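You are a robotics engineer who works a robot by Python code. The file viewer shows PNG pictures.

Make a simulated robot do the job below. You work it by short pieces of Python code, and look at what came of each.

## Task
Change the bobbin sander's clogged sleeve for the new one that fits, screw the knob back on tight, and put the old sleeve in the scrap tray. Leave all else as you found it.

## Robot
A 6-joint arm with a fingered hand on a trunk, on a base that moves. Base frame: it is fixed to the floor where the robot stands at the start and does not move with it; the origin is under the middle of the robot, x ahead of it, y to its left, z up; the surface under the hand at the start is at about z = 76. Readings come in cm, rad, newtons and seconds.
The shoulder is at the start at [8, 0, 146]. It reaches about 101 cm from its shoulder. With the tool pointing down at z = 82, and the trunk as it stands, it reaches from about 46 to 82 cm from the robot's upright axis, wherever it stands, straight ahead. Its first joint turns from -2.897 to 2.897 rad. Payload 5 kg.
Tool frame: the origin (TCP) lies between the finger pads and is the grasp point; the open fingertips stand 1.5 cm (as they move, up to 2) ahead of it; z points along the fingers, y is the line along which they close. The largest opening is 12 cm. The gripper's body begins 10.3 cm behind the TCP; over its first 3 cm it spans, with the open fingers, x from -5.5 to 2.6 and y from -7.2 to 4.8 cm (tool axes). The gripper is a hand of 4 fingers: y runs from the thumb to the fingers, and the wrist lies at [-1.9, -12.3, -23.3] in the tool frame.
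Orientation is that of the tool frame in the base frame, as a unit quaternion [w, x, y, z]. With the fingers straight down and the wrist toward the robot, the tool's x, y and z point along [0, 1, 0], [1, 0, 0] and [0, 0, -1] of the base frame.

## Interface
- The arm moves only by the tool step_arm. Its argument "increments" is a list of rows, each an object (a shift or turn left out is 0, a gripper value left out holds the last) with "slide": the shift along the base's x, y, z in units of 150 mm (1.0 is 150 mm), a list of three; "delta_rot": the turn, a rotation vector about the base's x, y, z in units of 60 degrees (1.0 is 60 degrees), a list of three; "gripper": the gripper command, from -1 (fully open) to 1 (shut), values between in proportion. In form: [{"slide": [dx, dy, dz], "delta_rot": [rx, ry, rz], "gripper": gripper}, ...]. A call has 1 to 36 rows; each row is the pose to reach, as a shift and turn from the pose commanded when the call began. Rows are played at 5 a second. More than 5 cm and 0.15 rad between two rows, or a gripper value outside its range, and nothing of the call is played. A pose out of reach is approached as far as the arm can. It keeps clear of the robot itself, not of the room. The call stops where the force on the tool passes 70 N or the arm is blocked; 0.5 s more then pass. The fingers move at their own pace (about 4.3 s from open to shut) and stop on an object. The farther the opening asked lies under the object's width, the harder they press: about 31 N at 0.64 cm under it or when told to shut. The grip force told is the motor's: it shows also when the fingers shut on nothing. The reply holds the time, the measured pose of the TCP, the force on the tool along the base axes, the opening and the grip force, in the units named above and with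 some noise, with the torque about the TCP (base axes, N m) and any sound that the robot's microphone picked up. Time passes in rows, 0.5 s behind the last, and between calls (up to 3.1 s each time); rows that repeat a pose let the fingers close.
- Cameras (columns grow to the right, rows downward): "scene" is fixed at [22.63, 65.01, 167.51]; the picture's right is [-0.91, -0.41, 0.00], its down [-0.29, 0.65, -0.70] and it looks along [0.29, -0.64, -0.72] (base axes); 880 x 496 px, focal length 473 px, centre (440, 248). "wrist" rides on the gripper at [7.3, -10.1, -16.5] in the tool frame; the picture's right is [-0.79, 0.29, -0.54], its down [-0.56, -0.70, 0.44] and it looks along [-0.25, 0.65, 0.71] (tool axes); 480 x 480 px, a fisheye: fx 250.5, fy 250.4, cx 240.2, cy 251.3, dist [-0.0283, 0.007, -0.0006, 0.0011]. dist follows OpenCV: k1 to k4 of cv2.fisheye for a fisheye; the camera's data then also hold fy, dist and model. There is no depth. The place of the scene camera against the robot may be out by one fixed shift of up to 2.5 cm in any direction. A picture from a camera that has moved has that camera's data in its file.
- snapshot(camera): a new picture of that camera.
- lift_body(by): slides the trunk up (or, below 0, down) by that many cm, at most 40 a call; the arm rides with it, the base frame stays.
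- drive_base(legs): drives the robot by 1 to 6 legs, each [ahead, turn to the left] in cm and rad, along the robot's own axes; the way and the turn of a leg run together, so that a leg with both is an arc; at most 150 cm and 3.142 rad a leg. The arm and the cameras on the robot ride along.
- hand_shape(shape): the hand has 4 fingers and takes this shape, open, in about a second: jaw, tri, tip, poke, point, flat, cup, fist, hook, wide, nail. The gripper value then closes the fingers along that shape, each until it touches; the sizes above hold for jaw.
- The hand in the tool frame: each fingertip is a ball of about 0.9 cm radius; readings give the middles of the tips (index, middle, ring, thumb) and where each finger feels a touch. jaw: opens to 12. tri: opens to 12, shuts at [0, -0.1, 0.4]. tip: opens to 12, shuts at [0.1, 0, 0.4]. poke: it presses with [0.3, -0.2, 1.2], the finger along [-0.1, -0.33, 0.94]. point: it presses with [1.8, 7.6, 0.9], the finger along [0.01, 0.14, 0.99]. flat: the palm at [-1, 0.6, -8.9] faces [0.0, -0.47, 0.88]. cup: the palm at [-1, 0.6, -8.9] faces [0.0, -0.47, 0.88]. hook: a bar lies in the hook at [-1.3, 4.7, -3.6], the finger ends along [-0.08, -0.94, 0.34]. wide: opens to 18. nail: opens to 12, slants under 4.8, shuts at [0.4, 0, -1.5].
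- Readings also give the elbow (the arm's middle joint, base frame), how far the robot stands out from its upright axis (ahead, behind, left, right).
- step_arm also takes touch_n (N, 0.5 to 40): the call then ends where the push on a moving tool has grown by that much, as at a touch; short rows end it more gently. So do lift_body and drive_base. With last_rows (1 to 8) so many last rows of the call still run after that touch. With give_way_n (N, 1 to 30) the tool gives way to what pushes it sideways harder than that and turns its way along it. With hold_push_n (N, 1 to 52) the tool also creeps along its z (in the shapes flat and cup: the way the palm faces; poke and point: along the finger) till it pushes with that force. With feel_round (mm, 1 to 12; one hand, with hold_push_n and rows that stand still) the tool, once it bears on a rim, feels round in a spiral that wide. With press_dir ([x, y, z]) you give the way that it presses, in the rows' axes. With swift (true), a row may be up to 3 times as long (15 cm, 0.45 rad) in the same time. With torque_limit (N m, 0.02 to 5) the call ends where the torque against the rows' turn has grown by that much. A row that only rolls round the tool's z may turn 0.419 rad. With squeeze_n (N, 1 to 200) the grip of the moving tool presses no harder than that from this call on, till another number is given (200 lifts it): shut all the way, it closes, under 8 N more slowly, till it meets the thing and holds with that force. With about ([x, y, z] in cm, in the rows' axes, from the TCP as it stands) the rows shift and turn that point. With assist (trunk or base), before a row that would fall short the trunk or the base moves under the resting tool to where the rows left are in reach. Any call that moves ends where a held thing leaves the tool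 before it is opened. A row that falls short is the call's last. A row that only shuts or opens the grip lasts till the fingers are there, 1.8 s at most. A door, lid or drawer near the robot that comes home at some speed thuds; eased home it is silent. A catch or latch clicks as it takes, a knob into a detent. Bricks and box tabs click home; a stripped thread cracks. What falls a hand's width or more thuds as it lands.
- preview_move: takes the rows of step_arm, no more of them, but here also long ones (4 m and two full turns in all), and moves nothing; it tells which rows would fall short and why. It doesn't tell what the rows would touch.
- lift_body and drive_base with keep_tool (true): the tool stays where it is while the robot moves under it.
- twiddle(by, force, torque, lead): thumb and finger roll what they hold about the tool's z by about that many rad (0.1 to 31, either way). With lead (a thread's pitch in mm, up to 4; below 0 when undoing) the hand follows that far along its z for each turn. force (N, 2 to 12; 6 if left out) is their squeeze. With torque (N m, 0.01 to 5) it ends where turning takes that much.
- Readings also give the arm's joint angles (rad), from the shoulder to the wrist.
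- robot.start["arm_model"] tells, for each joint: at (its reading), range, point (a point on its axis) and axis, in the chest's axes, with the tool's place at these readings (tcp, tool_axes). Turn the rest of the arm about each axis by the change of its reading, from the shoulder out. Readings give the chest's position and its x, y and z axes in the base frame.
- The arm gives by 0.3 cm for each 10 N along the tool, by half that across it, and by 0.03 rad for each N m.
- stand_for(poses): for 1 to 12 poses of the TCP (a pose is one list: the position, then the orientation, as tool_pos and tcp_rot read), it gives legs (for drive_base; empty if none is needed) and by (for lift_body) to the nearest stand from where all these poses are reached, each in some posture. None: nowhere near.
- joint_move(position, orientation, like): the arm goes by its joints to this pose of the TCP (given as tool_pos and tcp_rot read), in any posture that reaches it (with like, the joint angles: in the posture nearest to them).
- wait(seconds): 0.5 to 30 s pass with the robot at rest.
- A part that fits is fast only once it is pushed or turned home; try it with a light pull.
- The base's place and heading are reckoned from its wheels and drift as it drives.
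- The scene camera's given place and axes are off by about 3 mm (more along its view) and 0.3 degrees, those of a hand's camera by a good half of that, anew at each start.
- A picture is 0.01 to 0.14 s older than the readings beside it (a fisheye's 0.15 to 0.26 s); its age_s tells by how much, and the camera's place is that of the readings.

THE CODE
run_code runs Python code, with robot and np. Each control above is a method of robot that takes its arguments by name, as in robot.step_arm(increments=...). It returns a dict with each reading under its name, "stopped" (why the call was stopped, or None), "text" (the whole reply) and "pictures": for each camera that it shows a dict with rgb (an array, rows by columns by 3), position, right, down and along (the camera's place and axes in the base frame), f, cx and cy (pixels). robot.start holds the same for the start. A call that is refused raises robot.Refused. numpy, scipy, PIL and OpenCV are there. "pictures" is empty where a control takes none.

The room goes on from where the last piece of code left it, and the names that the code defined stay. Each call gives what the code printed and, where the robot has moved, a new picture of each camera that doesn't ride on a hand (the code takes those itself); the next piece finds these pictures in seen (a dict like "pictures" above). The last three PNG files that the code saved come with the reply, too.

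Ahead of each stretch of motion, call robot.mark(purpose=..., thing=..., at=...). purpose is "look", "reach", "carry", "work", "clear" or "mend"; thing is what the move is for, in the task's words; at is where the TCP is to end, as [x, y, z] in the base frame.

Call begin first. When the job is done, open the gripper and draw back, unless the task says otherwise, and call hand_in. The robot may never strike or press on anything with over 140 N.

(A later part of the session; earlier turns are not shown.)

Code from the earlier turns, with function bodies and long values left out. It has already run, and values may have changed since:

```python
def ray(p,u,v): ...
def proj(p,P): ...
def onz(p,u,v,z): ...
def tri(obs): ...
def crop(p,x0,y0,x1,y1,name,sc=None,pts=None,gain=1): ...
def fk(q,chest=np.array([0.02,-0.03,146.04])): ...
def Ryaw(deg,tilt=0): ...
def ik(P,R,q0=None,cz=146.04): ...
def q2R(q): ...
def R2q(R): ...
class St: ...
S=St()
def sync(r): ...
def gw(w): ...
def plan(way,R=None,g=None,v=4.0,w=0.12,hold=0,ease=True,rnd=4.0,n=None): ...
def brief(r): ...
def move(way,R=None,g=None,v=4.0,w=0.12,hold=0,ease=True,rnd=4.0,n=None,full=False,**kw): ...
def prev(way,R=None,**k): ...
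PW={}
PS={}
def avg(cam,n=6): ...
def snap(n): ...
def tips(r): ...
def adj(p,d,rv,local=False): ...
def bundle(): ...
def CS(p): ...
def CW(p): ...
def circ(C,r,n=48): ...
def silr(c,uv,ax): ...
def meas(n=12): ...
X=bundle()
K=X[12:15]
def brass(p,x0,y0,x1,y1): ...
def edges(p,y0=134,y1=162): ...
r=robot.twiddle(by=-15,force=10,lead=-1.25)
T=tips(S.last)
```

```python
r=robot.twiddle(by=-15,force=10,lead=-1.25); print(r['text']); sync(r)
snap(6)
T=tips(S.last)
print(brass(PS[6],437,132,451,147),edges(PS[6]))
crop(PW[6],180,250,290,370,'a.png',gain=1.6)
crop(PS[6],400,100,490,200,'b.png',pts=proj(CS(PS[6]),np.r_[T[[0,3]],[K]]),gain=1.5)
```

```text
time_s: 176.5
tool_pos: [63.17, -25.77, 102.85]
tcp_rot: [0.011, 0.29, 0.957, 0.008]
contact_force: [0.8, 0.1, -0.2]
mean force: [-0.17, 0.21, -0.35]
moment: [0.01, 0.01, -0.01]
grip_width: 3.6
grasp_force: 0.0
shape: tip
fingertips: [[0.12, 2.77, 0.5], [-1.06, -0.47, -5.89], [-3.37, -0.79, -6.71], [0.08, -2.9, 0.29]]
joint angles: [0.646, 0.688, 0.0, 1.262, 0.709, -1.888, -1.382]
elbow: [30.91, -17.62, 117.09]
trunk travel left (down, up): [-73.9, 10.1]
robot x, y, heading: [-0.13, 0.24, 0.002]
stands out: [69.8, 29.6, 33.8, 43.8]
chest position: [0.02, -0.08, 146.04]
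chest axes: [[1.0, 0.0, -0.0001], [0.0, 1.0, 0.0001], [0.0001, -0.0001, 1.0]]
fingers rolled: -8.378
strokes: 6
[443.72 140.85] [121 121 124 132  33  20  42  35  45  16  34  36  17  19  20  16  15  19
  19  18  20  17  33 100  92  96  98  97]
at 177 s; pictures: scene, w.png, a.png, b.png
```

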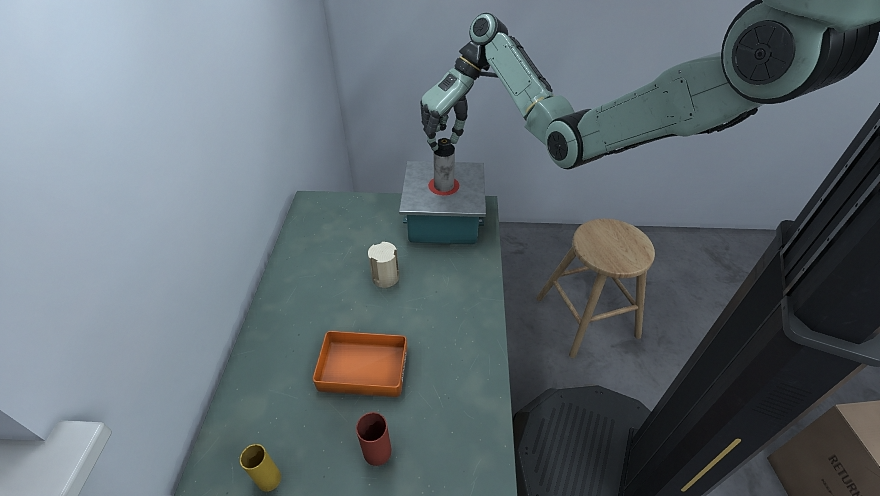

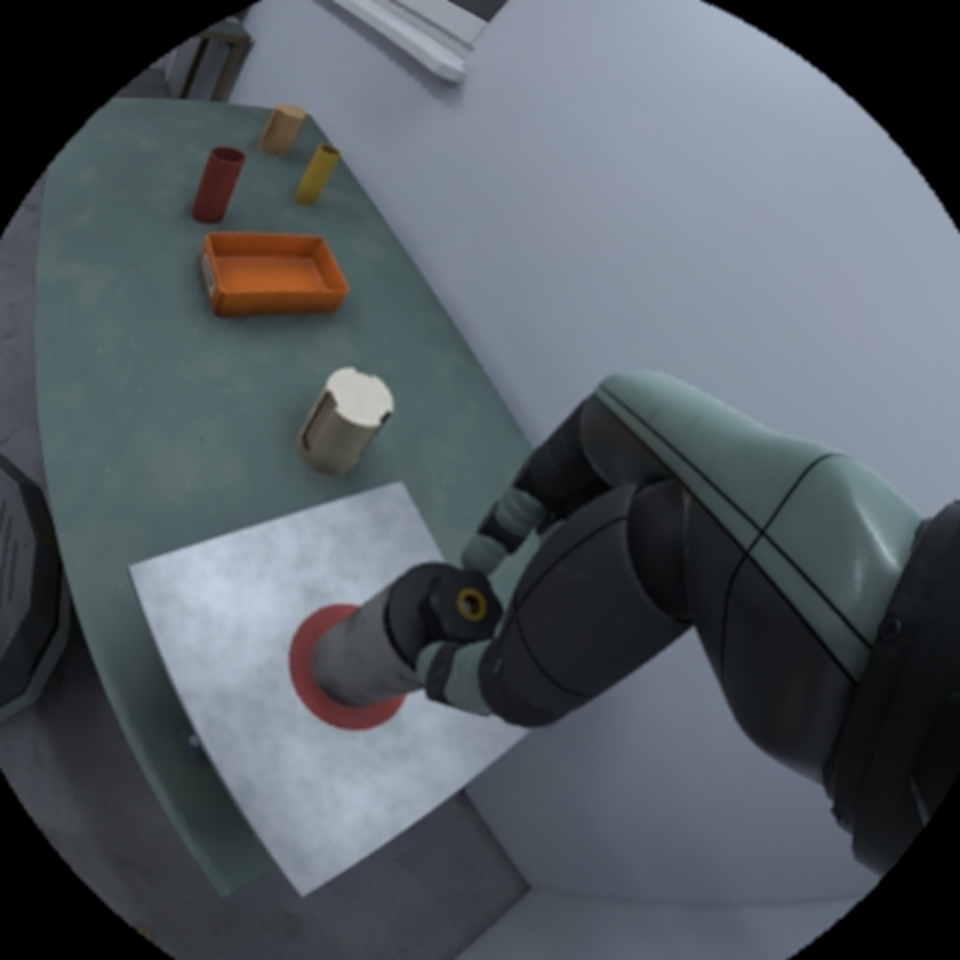

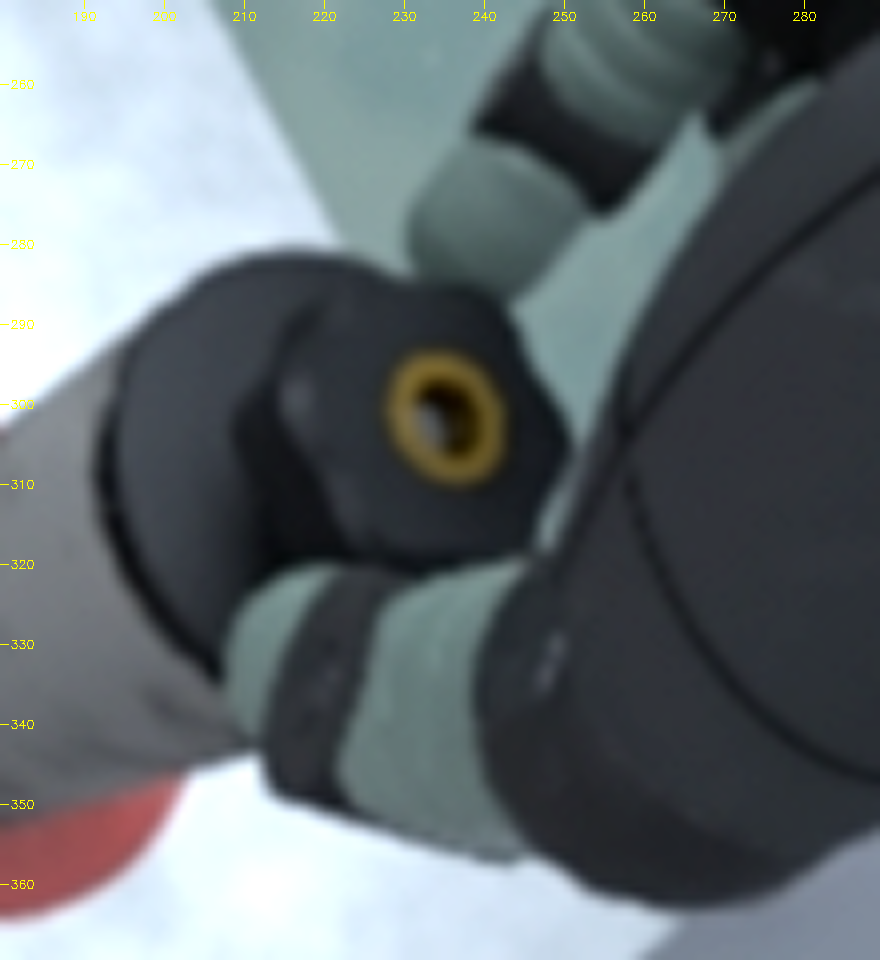

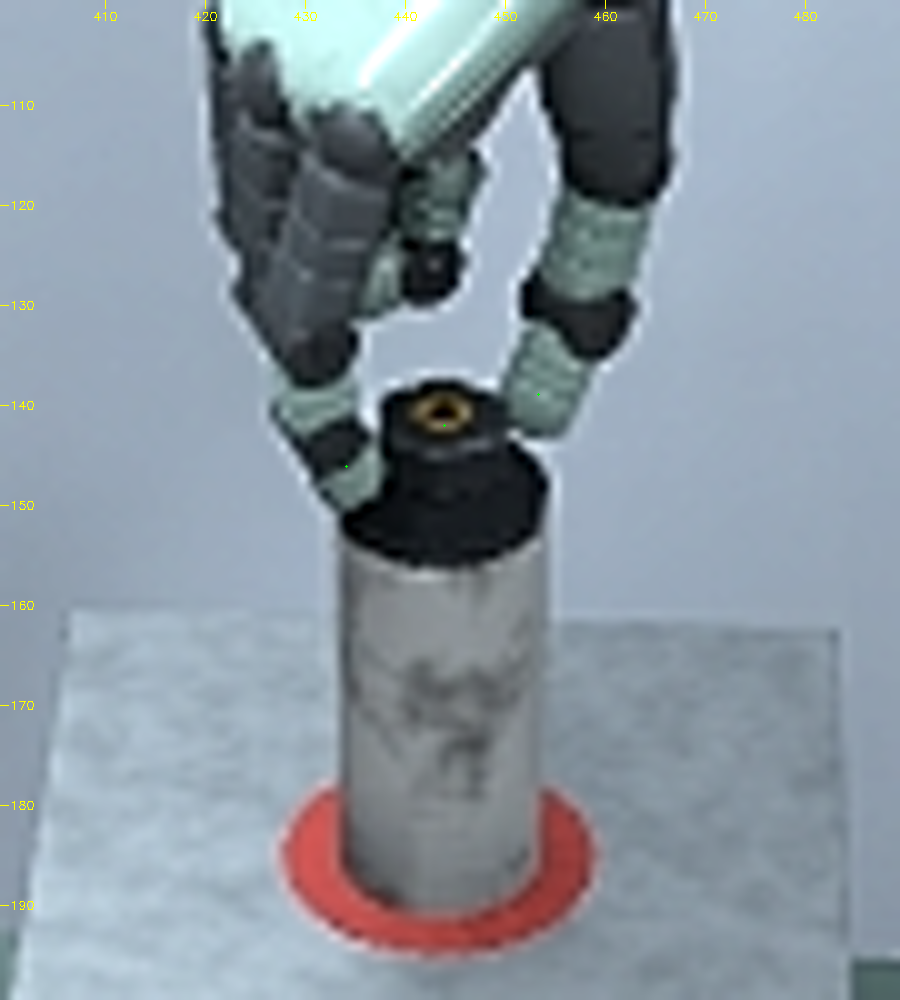

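```python
def yaw_of(R): return np.degrees(np.arctan2(R[1,1],R[0,1]))
print(yaw_of(S.R))
r=move([S.P+[-0.1,0,0]],Ryaw(yaw_of(S.R)),ease=False)
r=robot.twiddle(by=-15,force=10,lead=-1.25); print(r['text']); sync(r)
snap(7)
T=tips(S.last)
print(brass(PS[7],437,130,451,147),edges(PS[7]))
crop(PW[7],180,250,290,370,'a.png',gain=1.6)
crop(PS[7],400,100,490,200,'b.png',pts=proj(CS(PS[7]),np.r_[T[[0,3]],[K]]),gain=1.5)
```

```text
56.29340417033749
t 177.1 pos [63.06, -25.8, 102.82] q [0.002, 0.29, 0.957, 0.001] F [0.4, 1.0, 0.3] M [-0.01, 0.01, -0.02] w 3.63 gf 0.1 stopped None
time_s: 215.2
tool_pos: [63.18, -25.77, 103.21]
tcp_rot: [0.004, 0.292, 0.956, 0.002]
contact_force: [0.1, -0.8, -0.6]
moment: [-0.01, 0.02, 0.0]
grip_width: 2.65
grasp_force: 9.6
shape: tip
fingertips: [[0.09, 2.11, 0.45], [-1.04, -0.26, -6.86], [-3.29, -0.46, -7.82], [0.04, -2.3, 0.25]]
touch: [[0.26, 1.54, 0.53], -, -, [-0.09, -1.63, 0.31]]
joint angles: [0.641, 0.695, 0.0, 1.267, 0.696, -1.901, -1.368]
elbow: [31.42, -17.43, 117.21]
trunk travel left (down, up): [-73.9, 10.1]
robot x, y, heading: [-0.13, 0.24, 0.002]
stands out: [70.0, 29.6, 33.8, 43.5]
chest position: [0.02, -0.08, 146.04]
chest axes: [[1.0, 0.0, -0.0001], [0.0, 1.0, 0.0001], [0.0001, -0.0001, 1.0]]
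fingers rolled: -5.236
strokes: 4
stopped: it has come off its thread and is still held
[443.78 138.82] [124 132  34  22  36  33  38  16  34  41  16  19  20  16  16  20  19  19
  26  21   8   5  26 106  93  97  99  99]
at 215 s; pictures: scene, w.png, a.png, b.png
```

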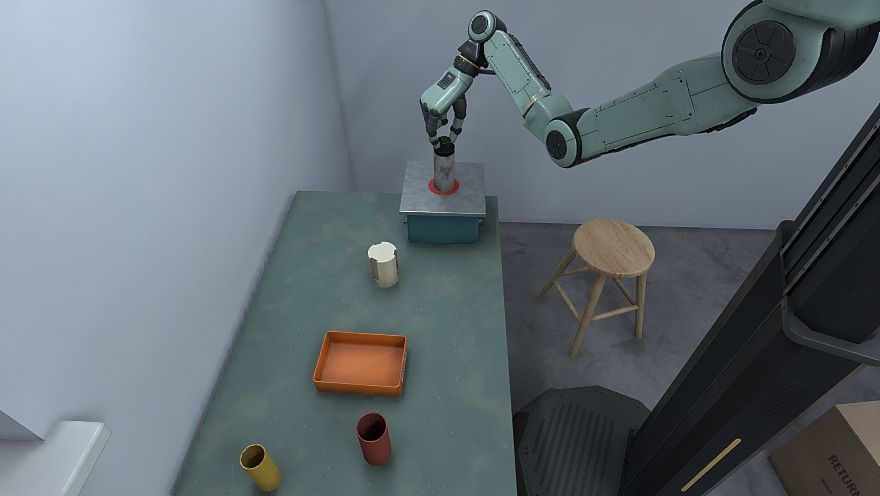

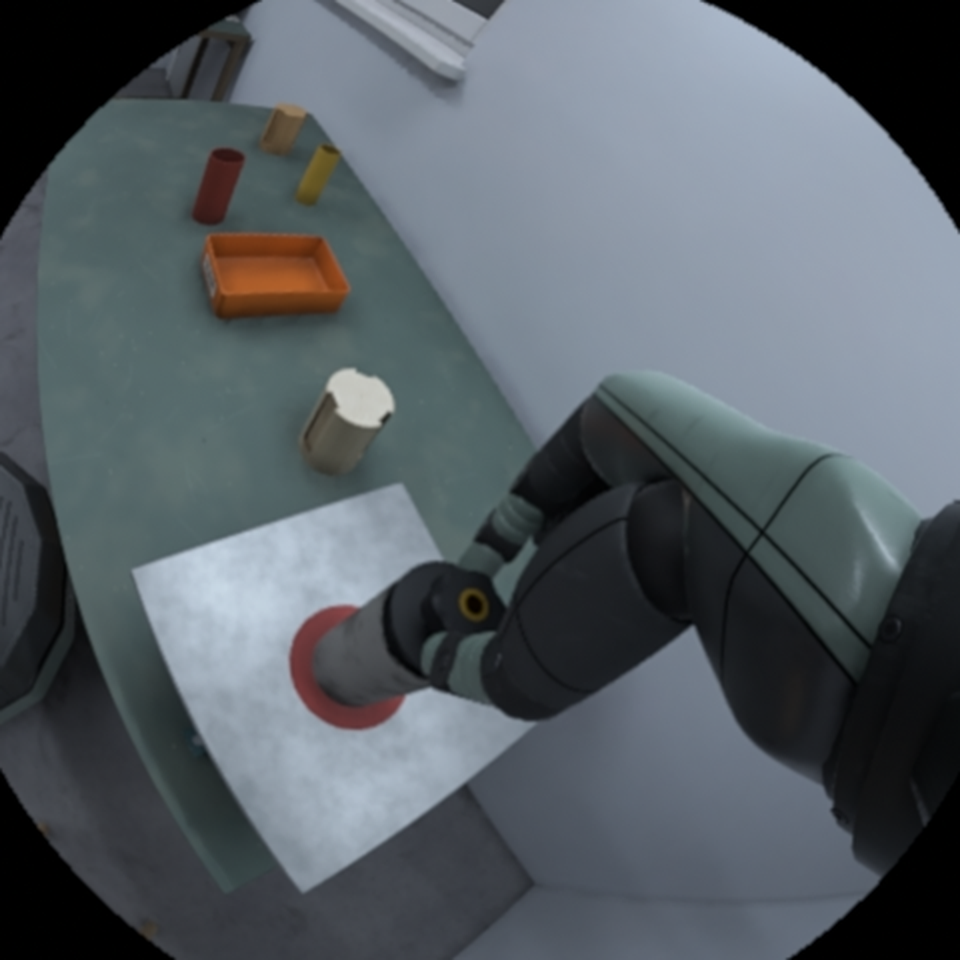

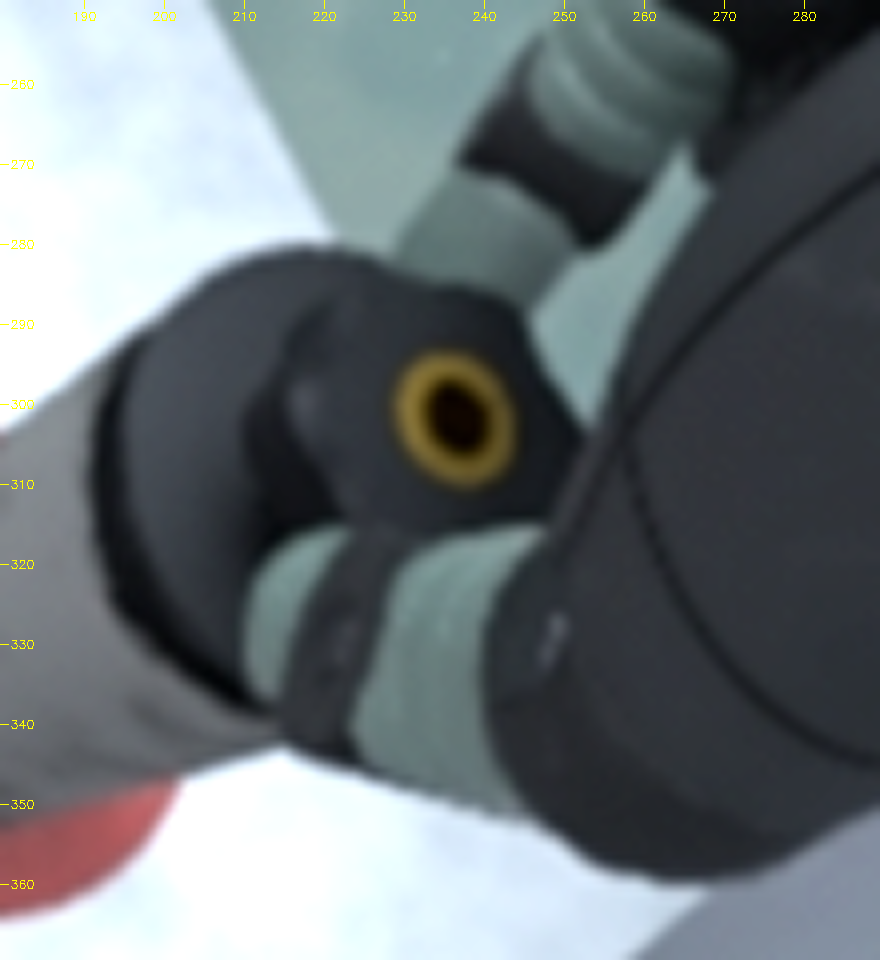

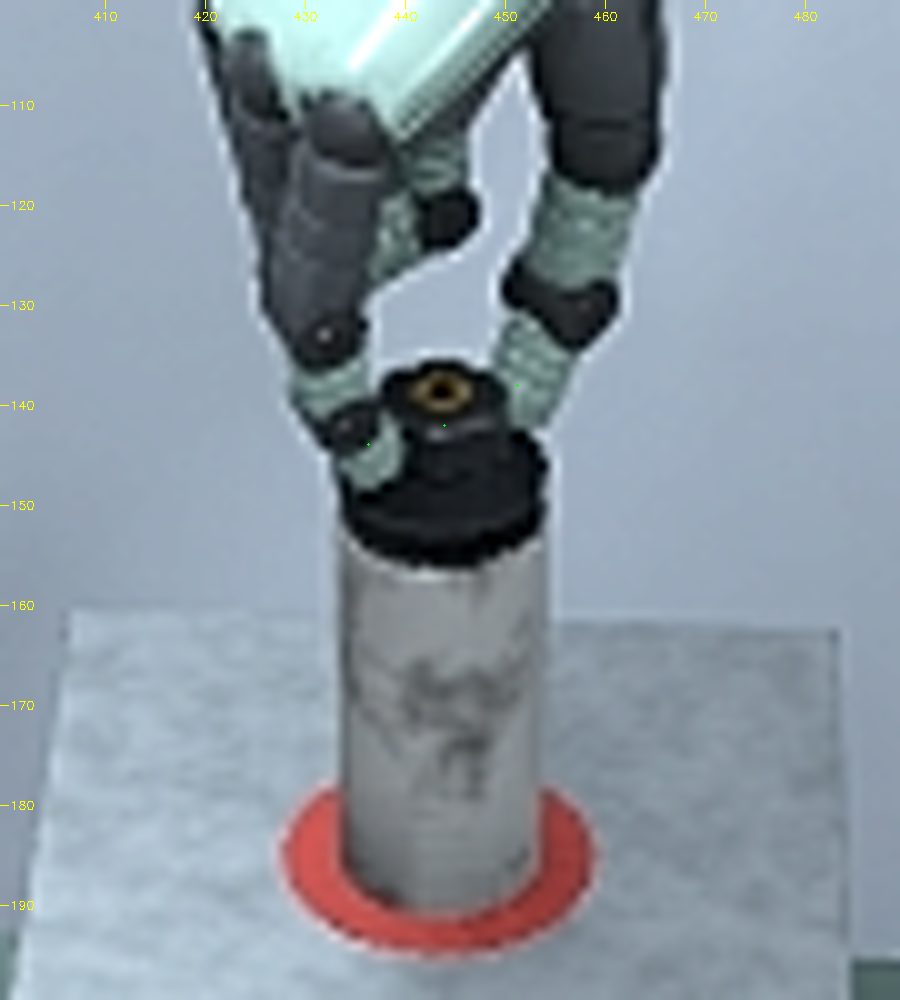

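```python
OFF=dict(P=S.P.copy(),R=S.R.copy())
c=CW(PW[7]); k7=onz(c,236.3,302,103.65); print(k7)
for uv in [(244.5,289),(252.5,304),(215.5,301),(223,284.5)]:
    d=onz(c,*uv,103.5)-k7; print(np.hypot(*d[:2]).round(2),(np.degrees(np.arctan2(d[1],d[0]))-yaw_of(S.R)).round(0))
robot.mark(purpose='carry',thing='knob of the bobbin sander',at=[53,-3,78])
r=move([S.P+[0,0,3.2]],v=1.0,touch_n=6,full=True)
snap(8)
crop(PW[8],160,250,290,380,'a.png',gain=1.6)
crop(PS[8],400,100,490,200,'b.png',gain=1.5)
prev([[53,-3,105],[53,-3,80]],Ryaw(0),rnd=10)
```

```text
[ 62.98 -25.76 103.65]
1.69 -13.0
1.74 -63.0
1.83 118.0
1.77 62.0
time_s: 217.0
tool_pos: [63.1, -25.75, 106.58]
tcp_rot: [0.004, 0.292, 0.956, 0.002]
contact_force: [-0.3, -0.4, 1.4]
moment: [0.03, -0.02, 0.02]
grip_width: 2.32
grasp_force: 30.8
shape: tip
fingertips: [[0.07, 1.97, 0.54], [-1.2, -0.25, -6.97], [-3.29, -0.46, -7.82], [-0.05, -2.27, 0.28]]
touch: [[0.08, 1.5, 0.49], -, -, [-0.01, -1.61, 0.36]]
joint angles: [0.642, 0.723, 0.0, 1.316, 0.716, -1.96, -1.316]
elbow: [31.85, -17.96, 117.82]
joints allow a turn about the tool's z of: [2.793, 0.0]
trunk travel left (down, up): [-73.9, 10.1]
robot x, y, heading: [-0.13, 0.24, 0.002]
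stands out: [69.9, 29.6, 33.8, 43.5]
chest position: [0.02, -0.08, 146.04]
chest axes: [[1.0, 0.0, -0.0001], [0.0, 1.0, 0.0001], [0.0001, -0.0001, 1.0]]
every row is in reach
fingertips at the last pose, as now bent (base frame): [[55.0, -2.8, 79.6], [52.7, -4.0, 87.1], [52.5, -6.2, 87.9], [50.7, -3.1, 79.8]]
at 217 s; pictures: scene, w.png, a.png, b.png
```

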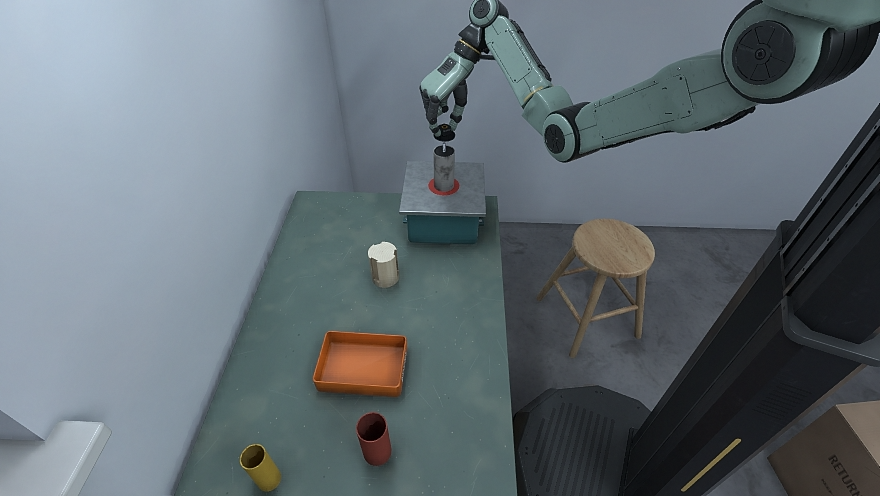

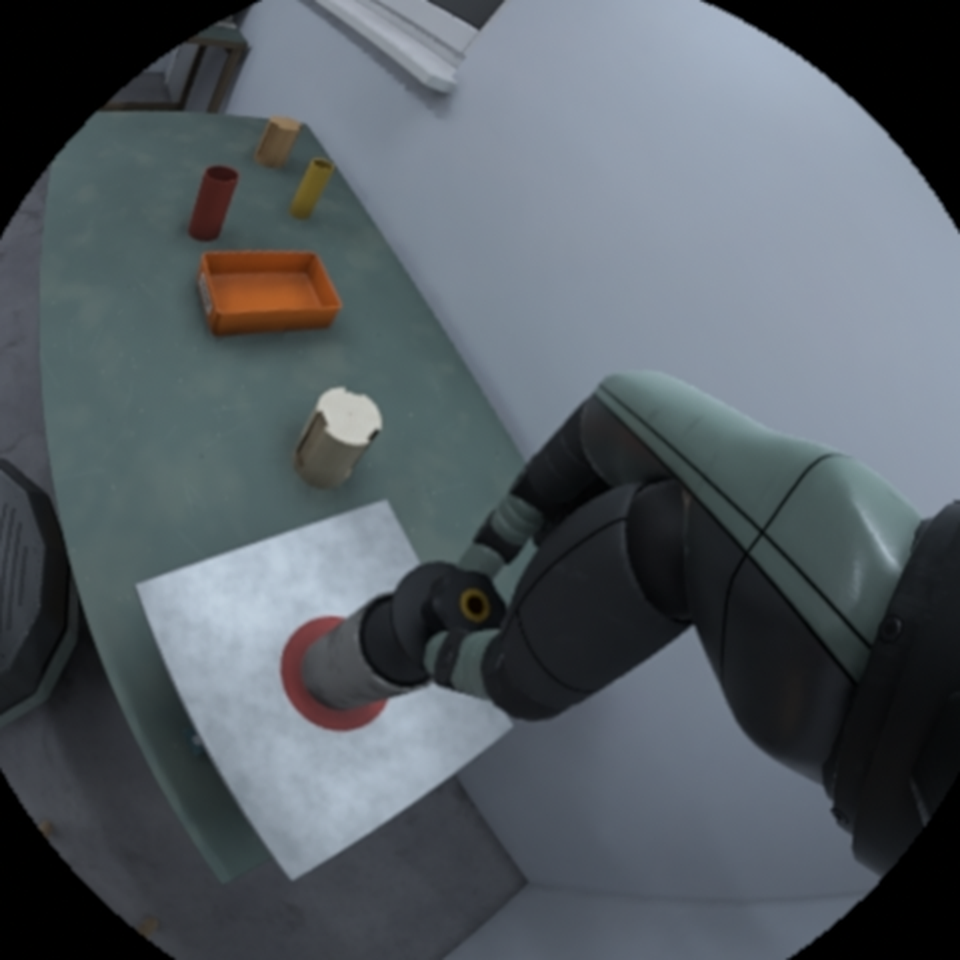

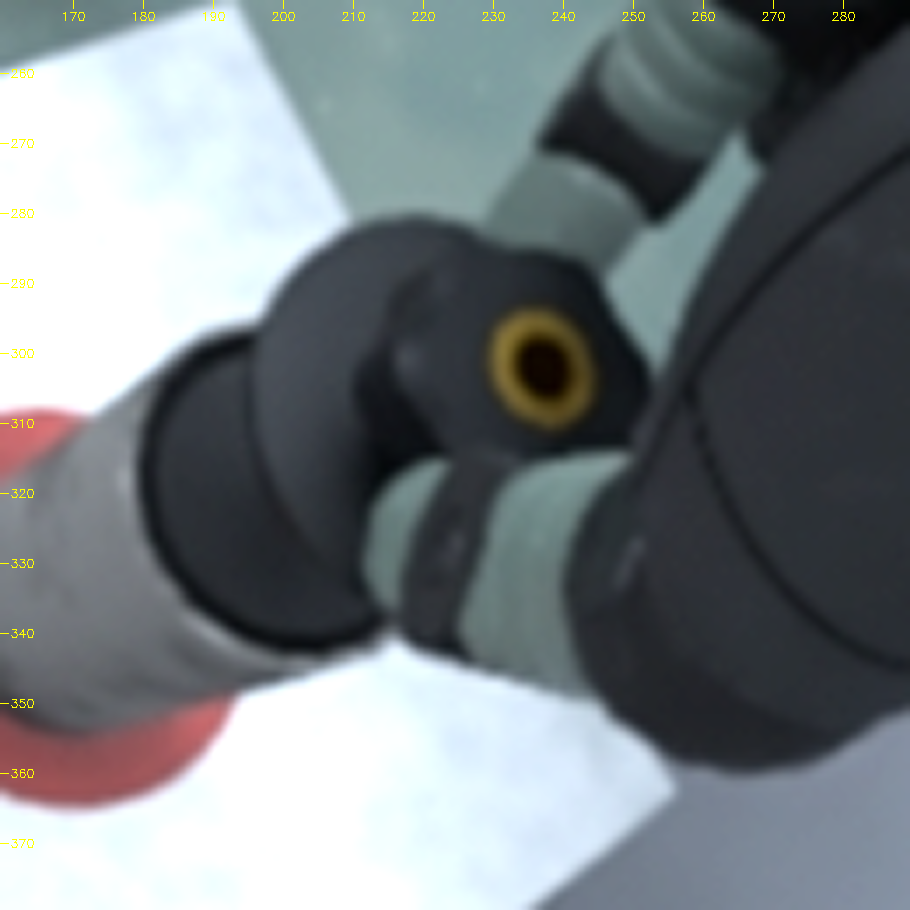

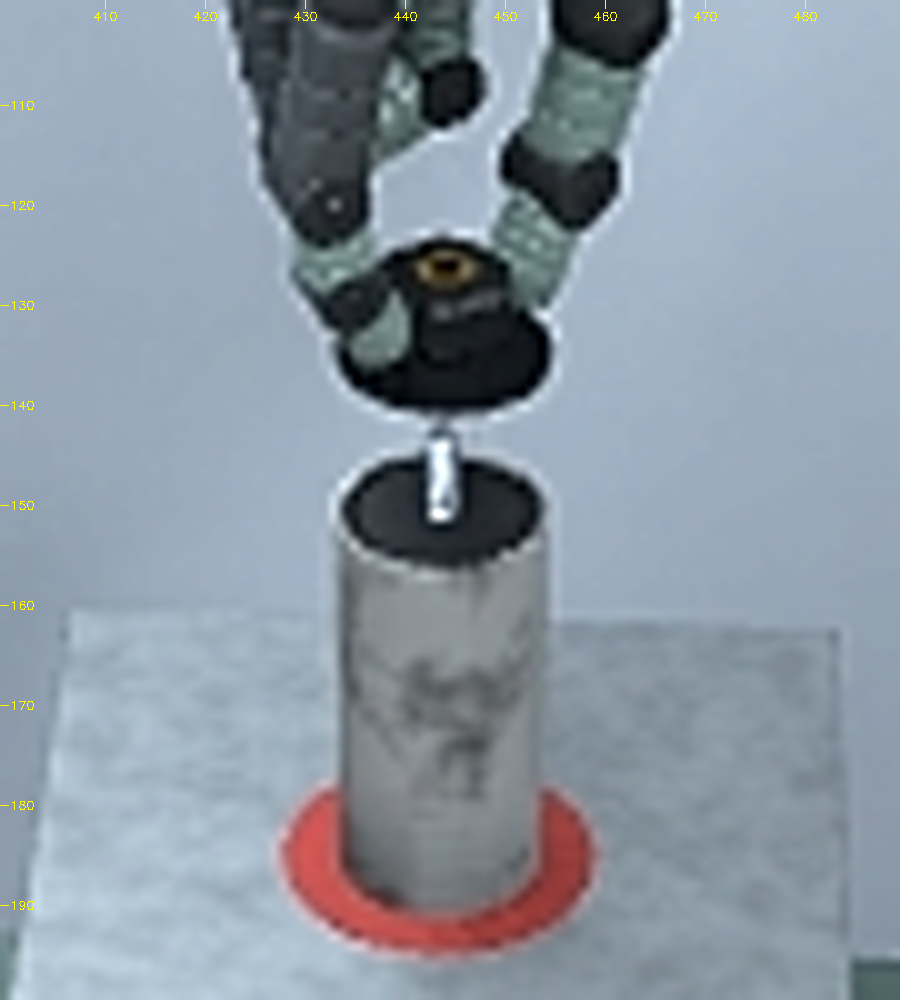

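```python
r=move([[53,-3,106],[53,-3,79.5]],Ryaw(0),rnd=10,v=3.5)
r=move([[53,-3,77.2]],v=0.3,ease=False,touch_n=3,full=True)
snap(9)
crop(PW[9],160,250,290,380,'a.png',gain=1.6)
u,v=proj(CS(PS[9]),S.P)[0].astype(int)
crop(PS[9],u-45,v-55,u+45,v+35,'b.png',gain=1.5)
```

```text
t 221.3 pos [52.96, -2.91, 79.71] q [0.0, 0.705, 0.709, 0.001] F [0.2, 0.0, -0.5] M [-0.04, -0.02, 0.01] w 2.33 gf 30.8 stopped None
time_s: 223.4
tool_pos: [52.97, -3.0, 78.01]
tcp_rot: [0.0, 0.705, 0.709, 0.0]
contact_force: [-0.3, 0.0, 1.0]
moment: [-0.07, 0.03, 0.0]
grip_width: 2.33
grasp_force: 31.0
shape: tip
fingertips: [[0.07, 1.97, 0.54], [-1.2, -0.25, -6.97], [-3.29, -0.46, -7.82], [-0.03, -2.31, 0.21]]
touch: [[0.24, 1.49, 0.5], -, -, [-0.04, -1.53, 0.24]]
joint angles: [0.152, -0.117, 0.0, 1.693, 0.119, -0.939, -0.195]
elbow: [7.05, 0.18, 105.0]
joints allow a turn about the tool's z of: [2.967, -2.967]
trunk travel left (down, up): [-73.9, 10.1]
robot x, y, heading: [-0.13, 0.24, 0.002]
stands out: [58.2, 29.6, 33.8, 33.8]
chest position: [-0.02, -0.06, 146.03]
chest axes: [[1.0, 0.0, 0.0002], [0.0, 1.0, 0.0], [-0.0002, 0.0, 1.0]]
stopped in row 8: the force on the tool changed by as much as was asked; the commanded pose now lies on the row's line, as far along as the tool got
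at 223 s; pictures: scene, w.png, a.png, b.png
```

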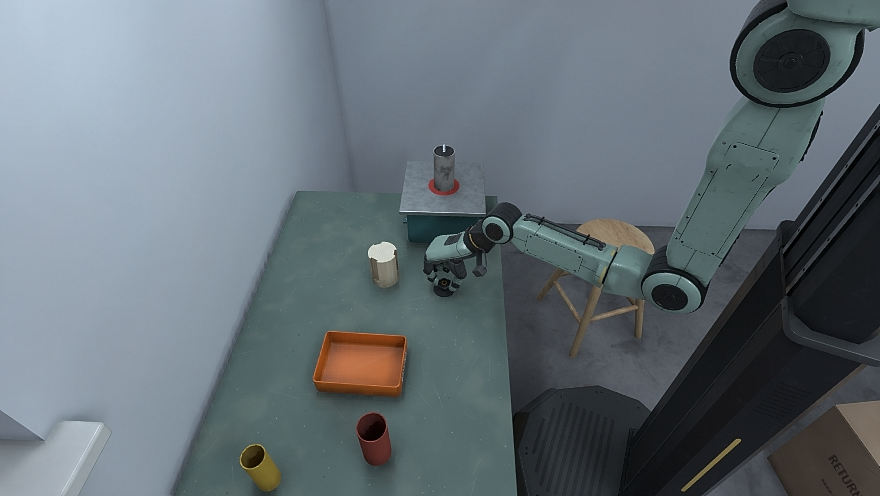

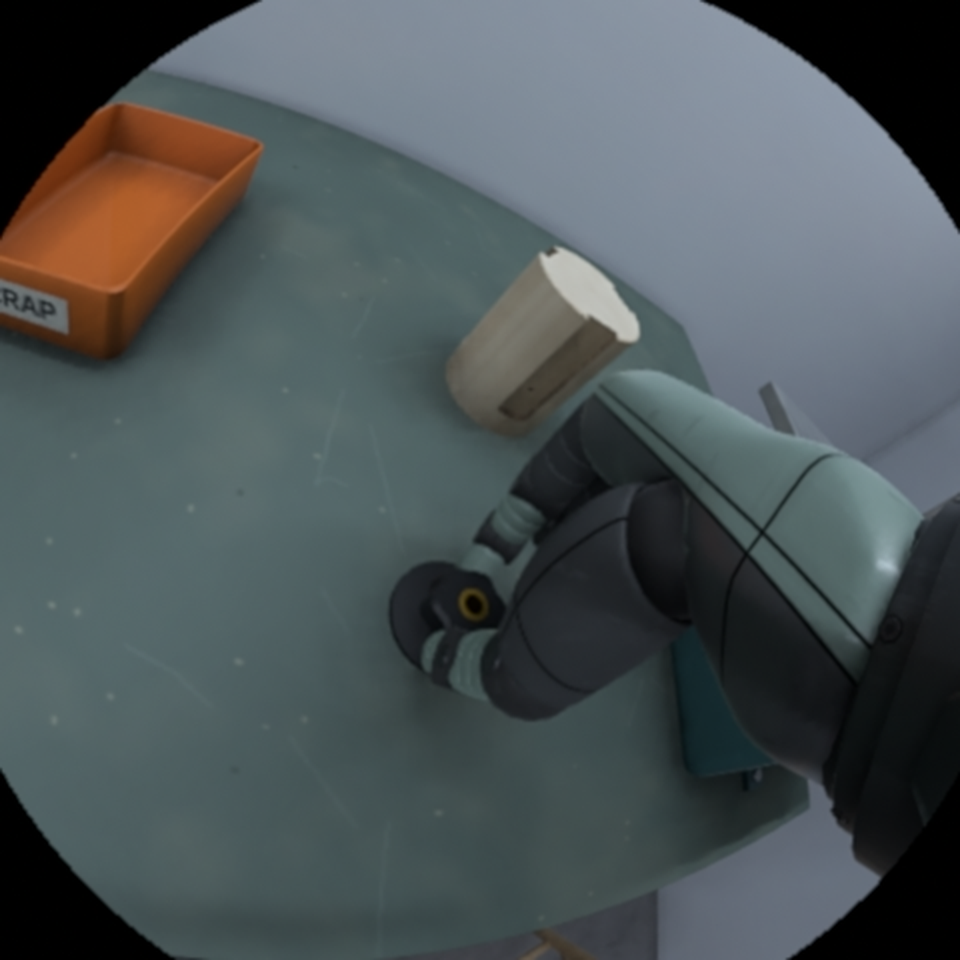

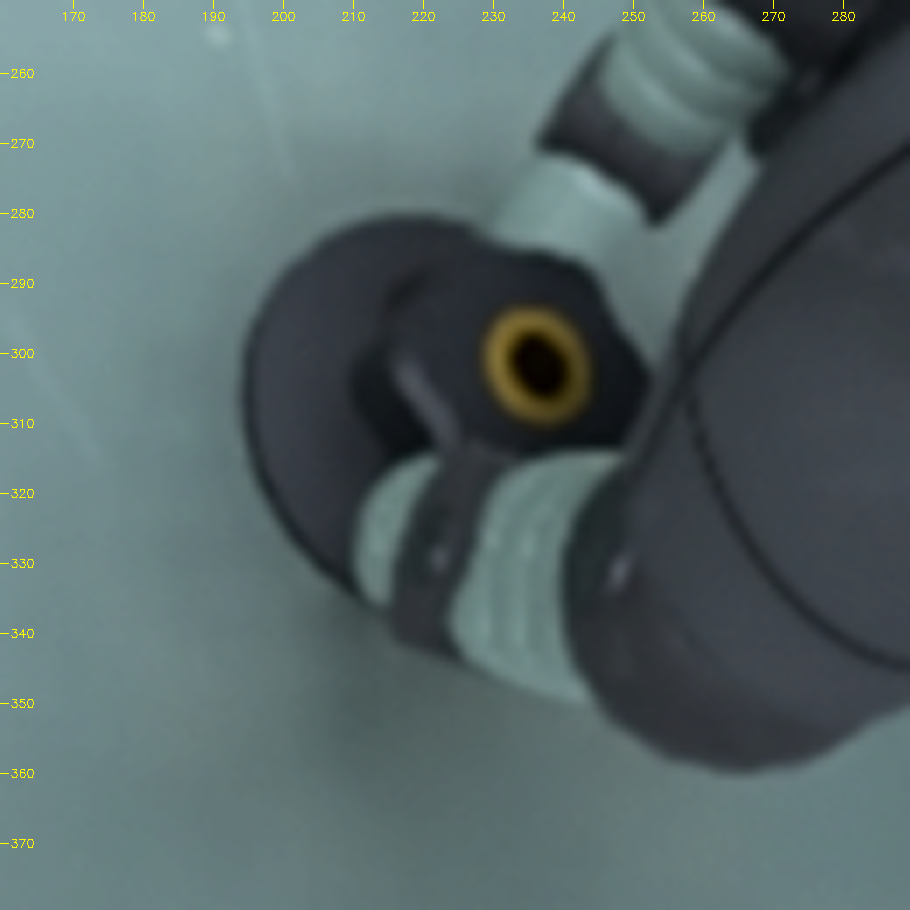

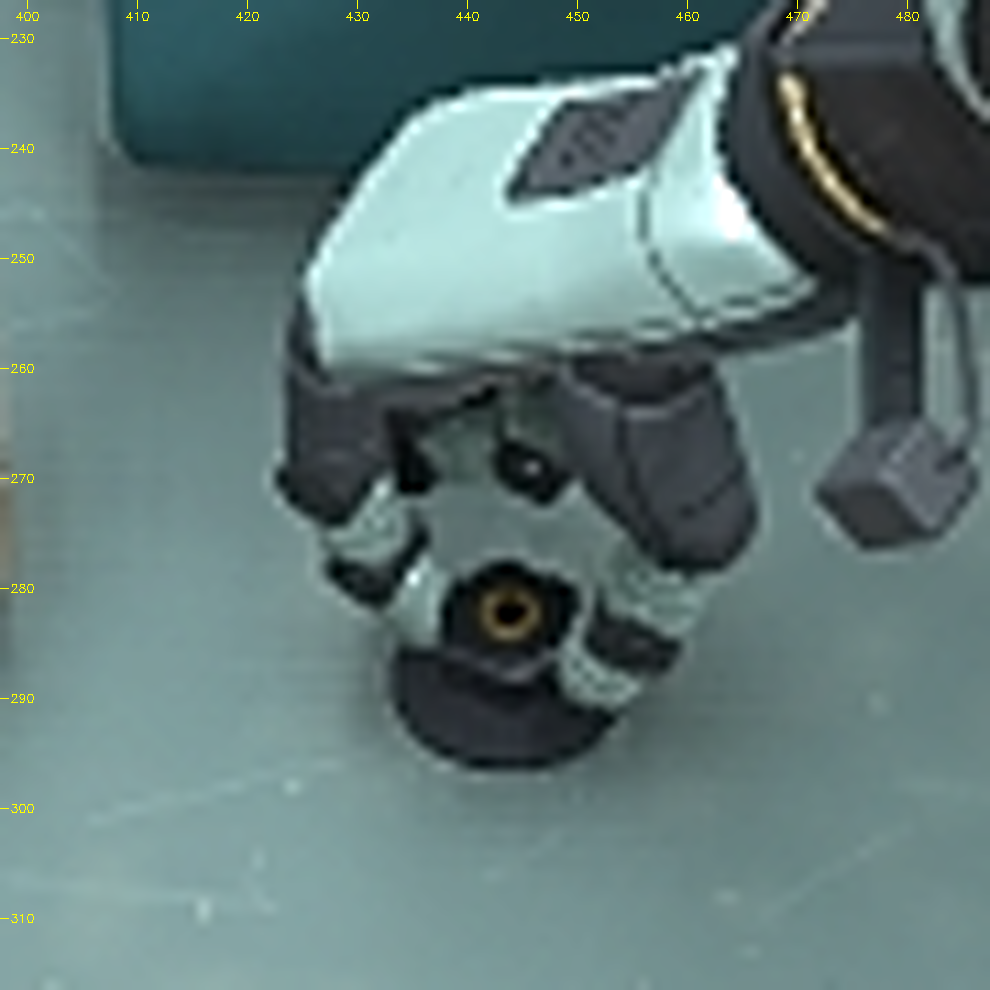

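```python
KN=np.array([52.97,-3.0,78.0]); S.R=Ryaw(0.3)
robot.mark(purpose='clear',thing='knob of the bobbin sander',at=[53,-3,78])
r=move([S.P],g=gw(5),ease=False)
robot.mark(purpose='reach',thing='old clogged sleeve',at=[63.05,-25.7,98])
r=move([[53,-3,104],[63.05,-25.7,107]],Ryaw(-10),g=gw(8),rnd=12,v=3.8)
r=robot.hand_shape(shape='tri'); print(r['text']); S.last=r
snap(10)
crop(PW[10],130,260,250,380,'a.png',gain=1.6)
crop(PS[10],400,100,490,200,'b.png',gain=1.5)
```

```text
t 225.1 pos [52.99, -2.99, 77.97] q [0.0, 0.705, 0.709, 0.0] F [-0.6, 0.3, 0.4] M [-0.02, 0.0, 0.04] w 5.04 gf 0.0 stopped None
t 228.7 pos [63.19, -25.69, 107.02] q [-0.002, 0.767, 0.641, -0.002] F [0.2, 0.4, 0.0] M [0.01, 0.01, -0.02] w 7.94 gf 0.1 stopped None
time_s: 229.6
tool_pos: [63.04, -25.68, 107.13]
tcp_rot: [-0.001, 0.767, 0.641, -0.002]
contact_force: [-0.4, 0.8, 0.0]
moment: [0.04, -0.01, 0.03]
grip_width: 11.12
grasp_force: 0.1
shape: tri
fingertips: [[1.08, 6.83, 0.34], [-1.06, 6.27, 0.49], [-3.36, -0.86, -6.47], [-0.01, -6.86, 0.11]]
joint angles: [0.536, 0.457, 0.0, 1.824, 0.211, -1.667, -0.271]
elbow: [26.35, -11.02, 111.2]
trunk travel left (down, up): [-73.9, 10.1]
robot x, y, heading: [-0.13, 0.24, 0.002]
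stands out: [72.0, 29.6, 33.8, 33.8]
chest position: [0.08, -0.03, 145.97]
chest axes: [[1.0, 0.0, -0.0001], [0.0, 1.0, 0.0001], [0.0001, -0.0001, 1.0]]
at 237 s; pictures: scene, w.png, a.png, b.png
```

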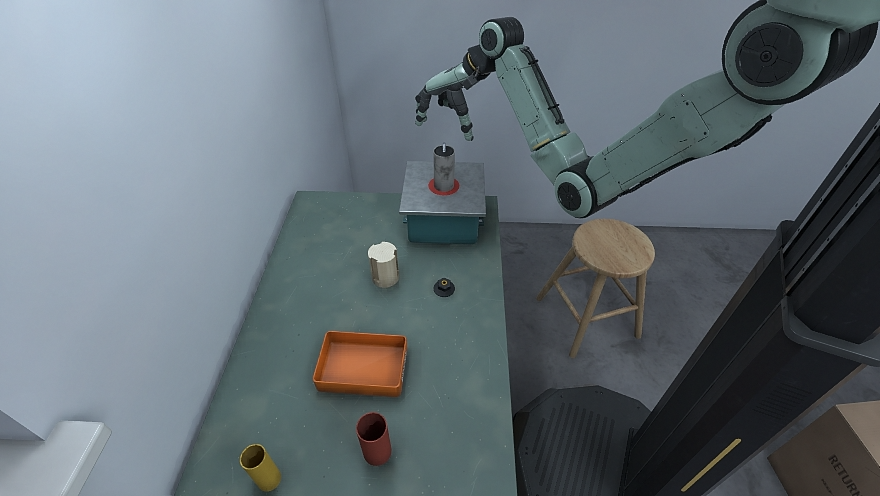

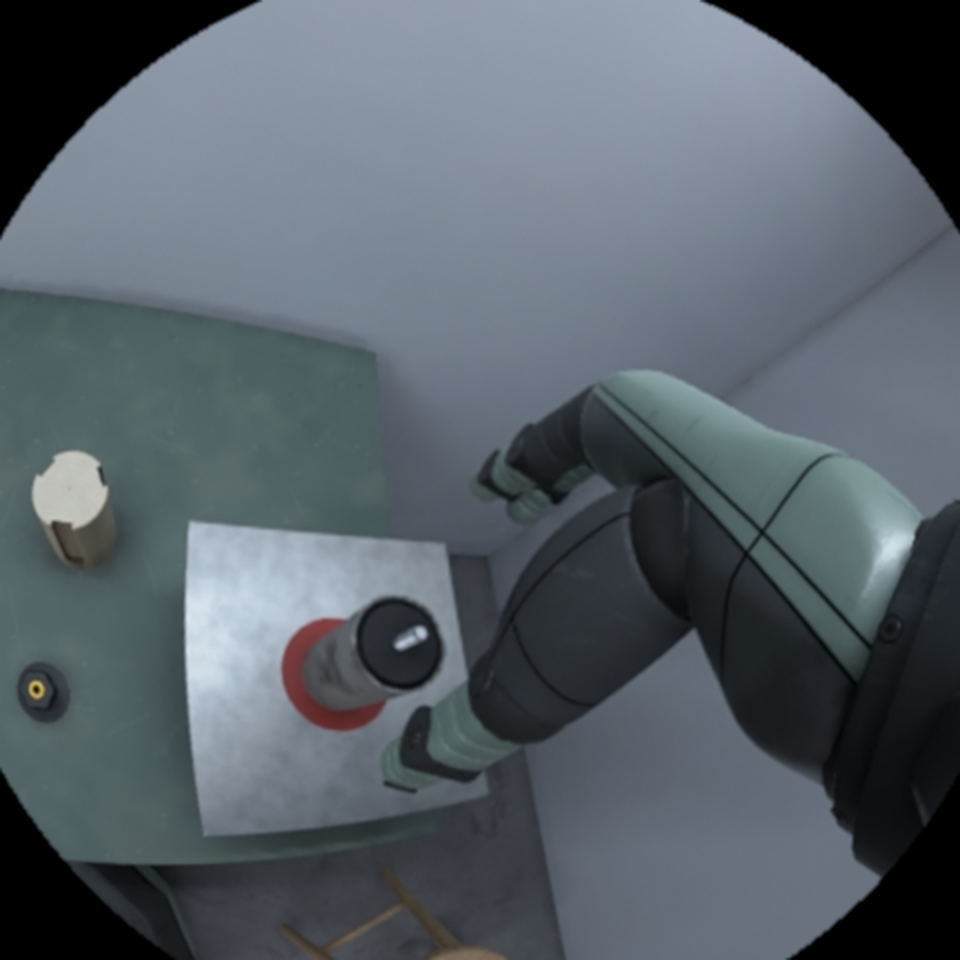

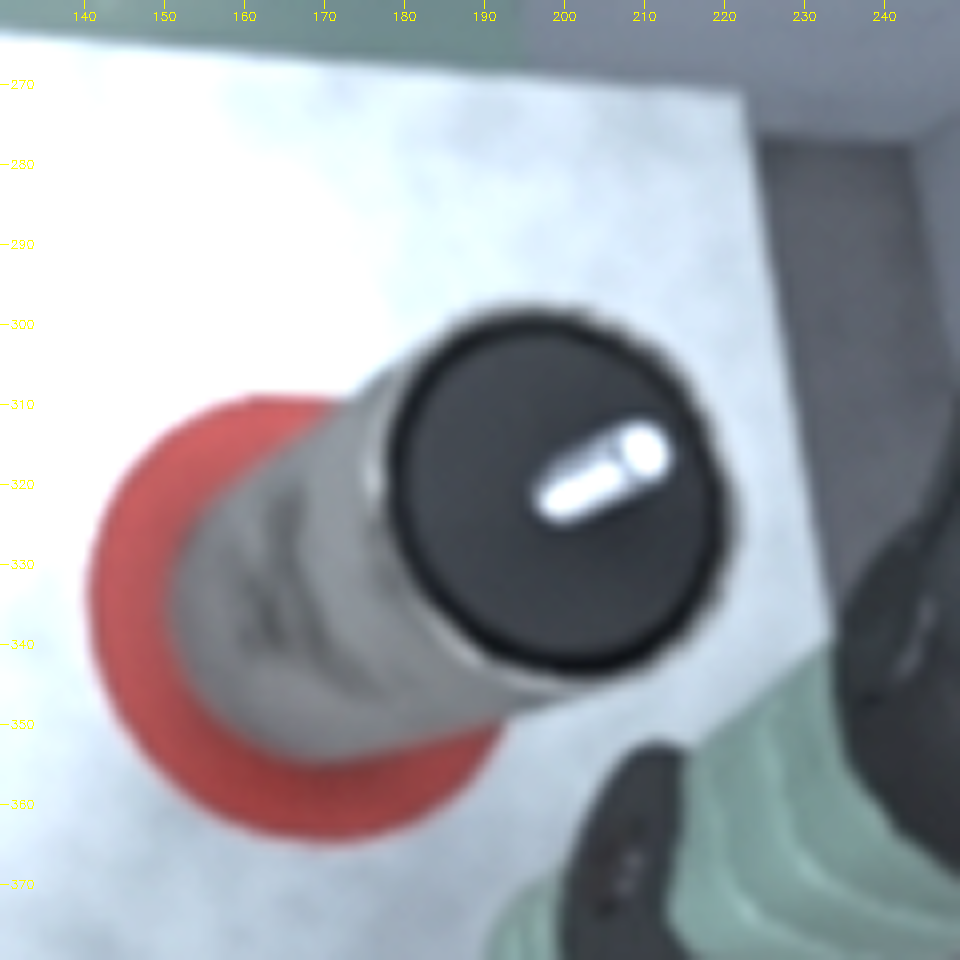

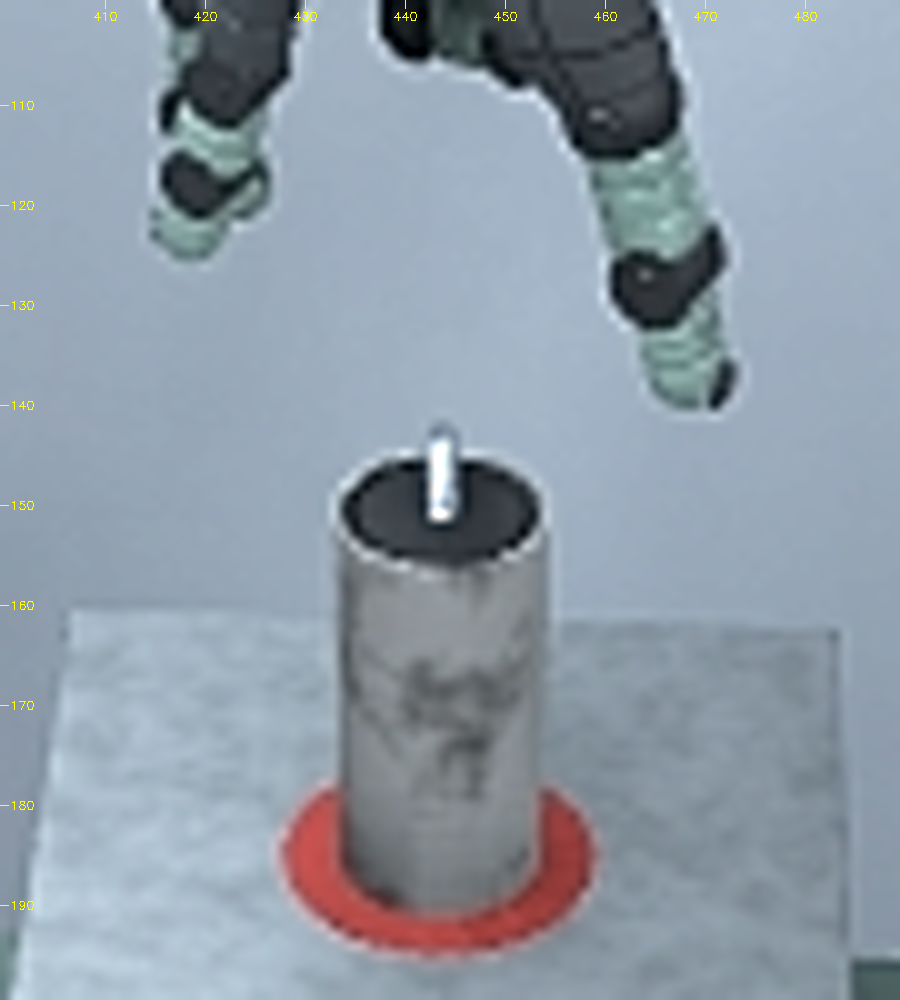

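```python
c=CW(PW[10]); print(onz(c,210,316,102.5),onz(c,199.3,321.5,100.2), tri([(c,199.3,321.5),(CS(PS[10]),443.7,150.6)]))
r=move([[63.05,-25.7,97.9]],g=gw(7),v=2.2)
r=move([S.P],g=gw(3.5),ease=False,hold=3,squeeze_n=15,full=True)
snap(11)
crop(PW[11],150,240,290,380,'a.png',gain=1.6)
crop(PS[11],400,110,490,200,'b.png',gain=1.5)
```

```text
[ 63.   -25.71 102.5 ] [ 62.91 -25.64 100.2 ] (array([ 62.98, -25.66, 100.13]), [0.04, 0.04])
t 240.6 pos [62.94, -25.67, 97.86] q [-0.001, 0.767, 0.641, -0.002] F [0.1, 0.3, 0.8] M [-0.02, -0.02, 0.0] w 6.96 gf 0.1 stopped None
time_s: 242.7
tool_pos: [62.95, -25.67, 97.85]
tcp_rot: [-0.001, 0.767, 0.641, -0.002]
contact_force: [0.2, -0.3, -0.3]
mean force: [0.34, -0.23, 0.08]
moment: [0.0, 0.03, 0.03]
grip_width: 4.5
grasp_force: 15.0
shape: tri
fingertips: [[1.1, 3.13, 0.56], [-1.08, 3.18, 0.32], [-3.35, -0.74, -7.64], [0.04, -3.17, 0.34]]
touch: [[0.91, 2.56, 0.5], [-0.99, 2.58, 0.45], -, [-0.26, -2.53, 0.3]]
joint angles: [0.536, 0.349, 0.0, 1.696, 0.213, -1.438, -0.321]
elbow: [23.14, -9.03, 109.12]
joints allow a turn about the tool's z of: [1.92, -1.92]
trunk travel left (down, up): [-73.9, 10.1]
robot x, y, heading: [-0.13, 0.24, 0.002]
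stands out: [70.5, 29.6, 33.8, 33.8]
chest position: [0.09, -0.04, 145.97]
chest axes: [[1.0, 0.0, -0.0002], [0.0, 1.0, 0.0001], [0.0002, -0.0001, 1.0]]
at 243 s; pictures: scene, w.png, a.png, b.png
```

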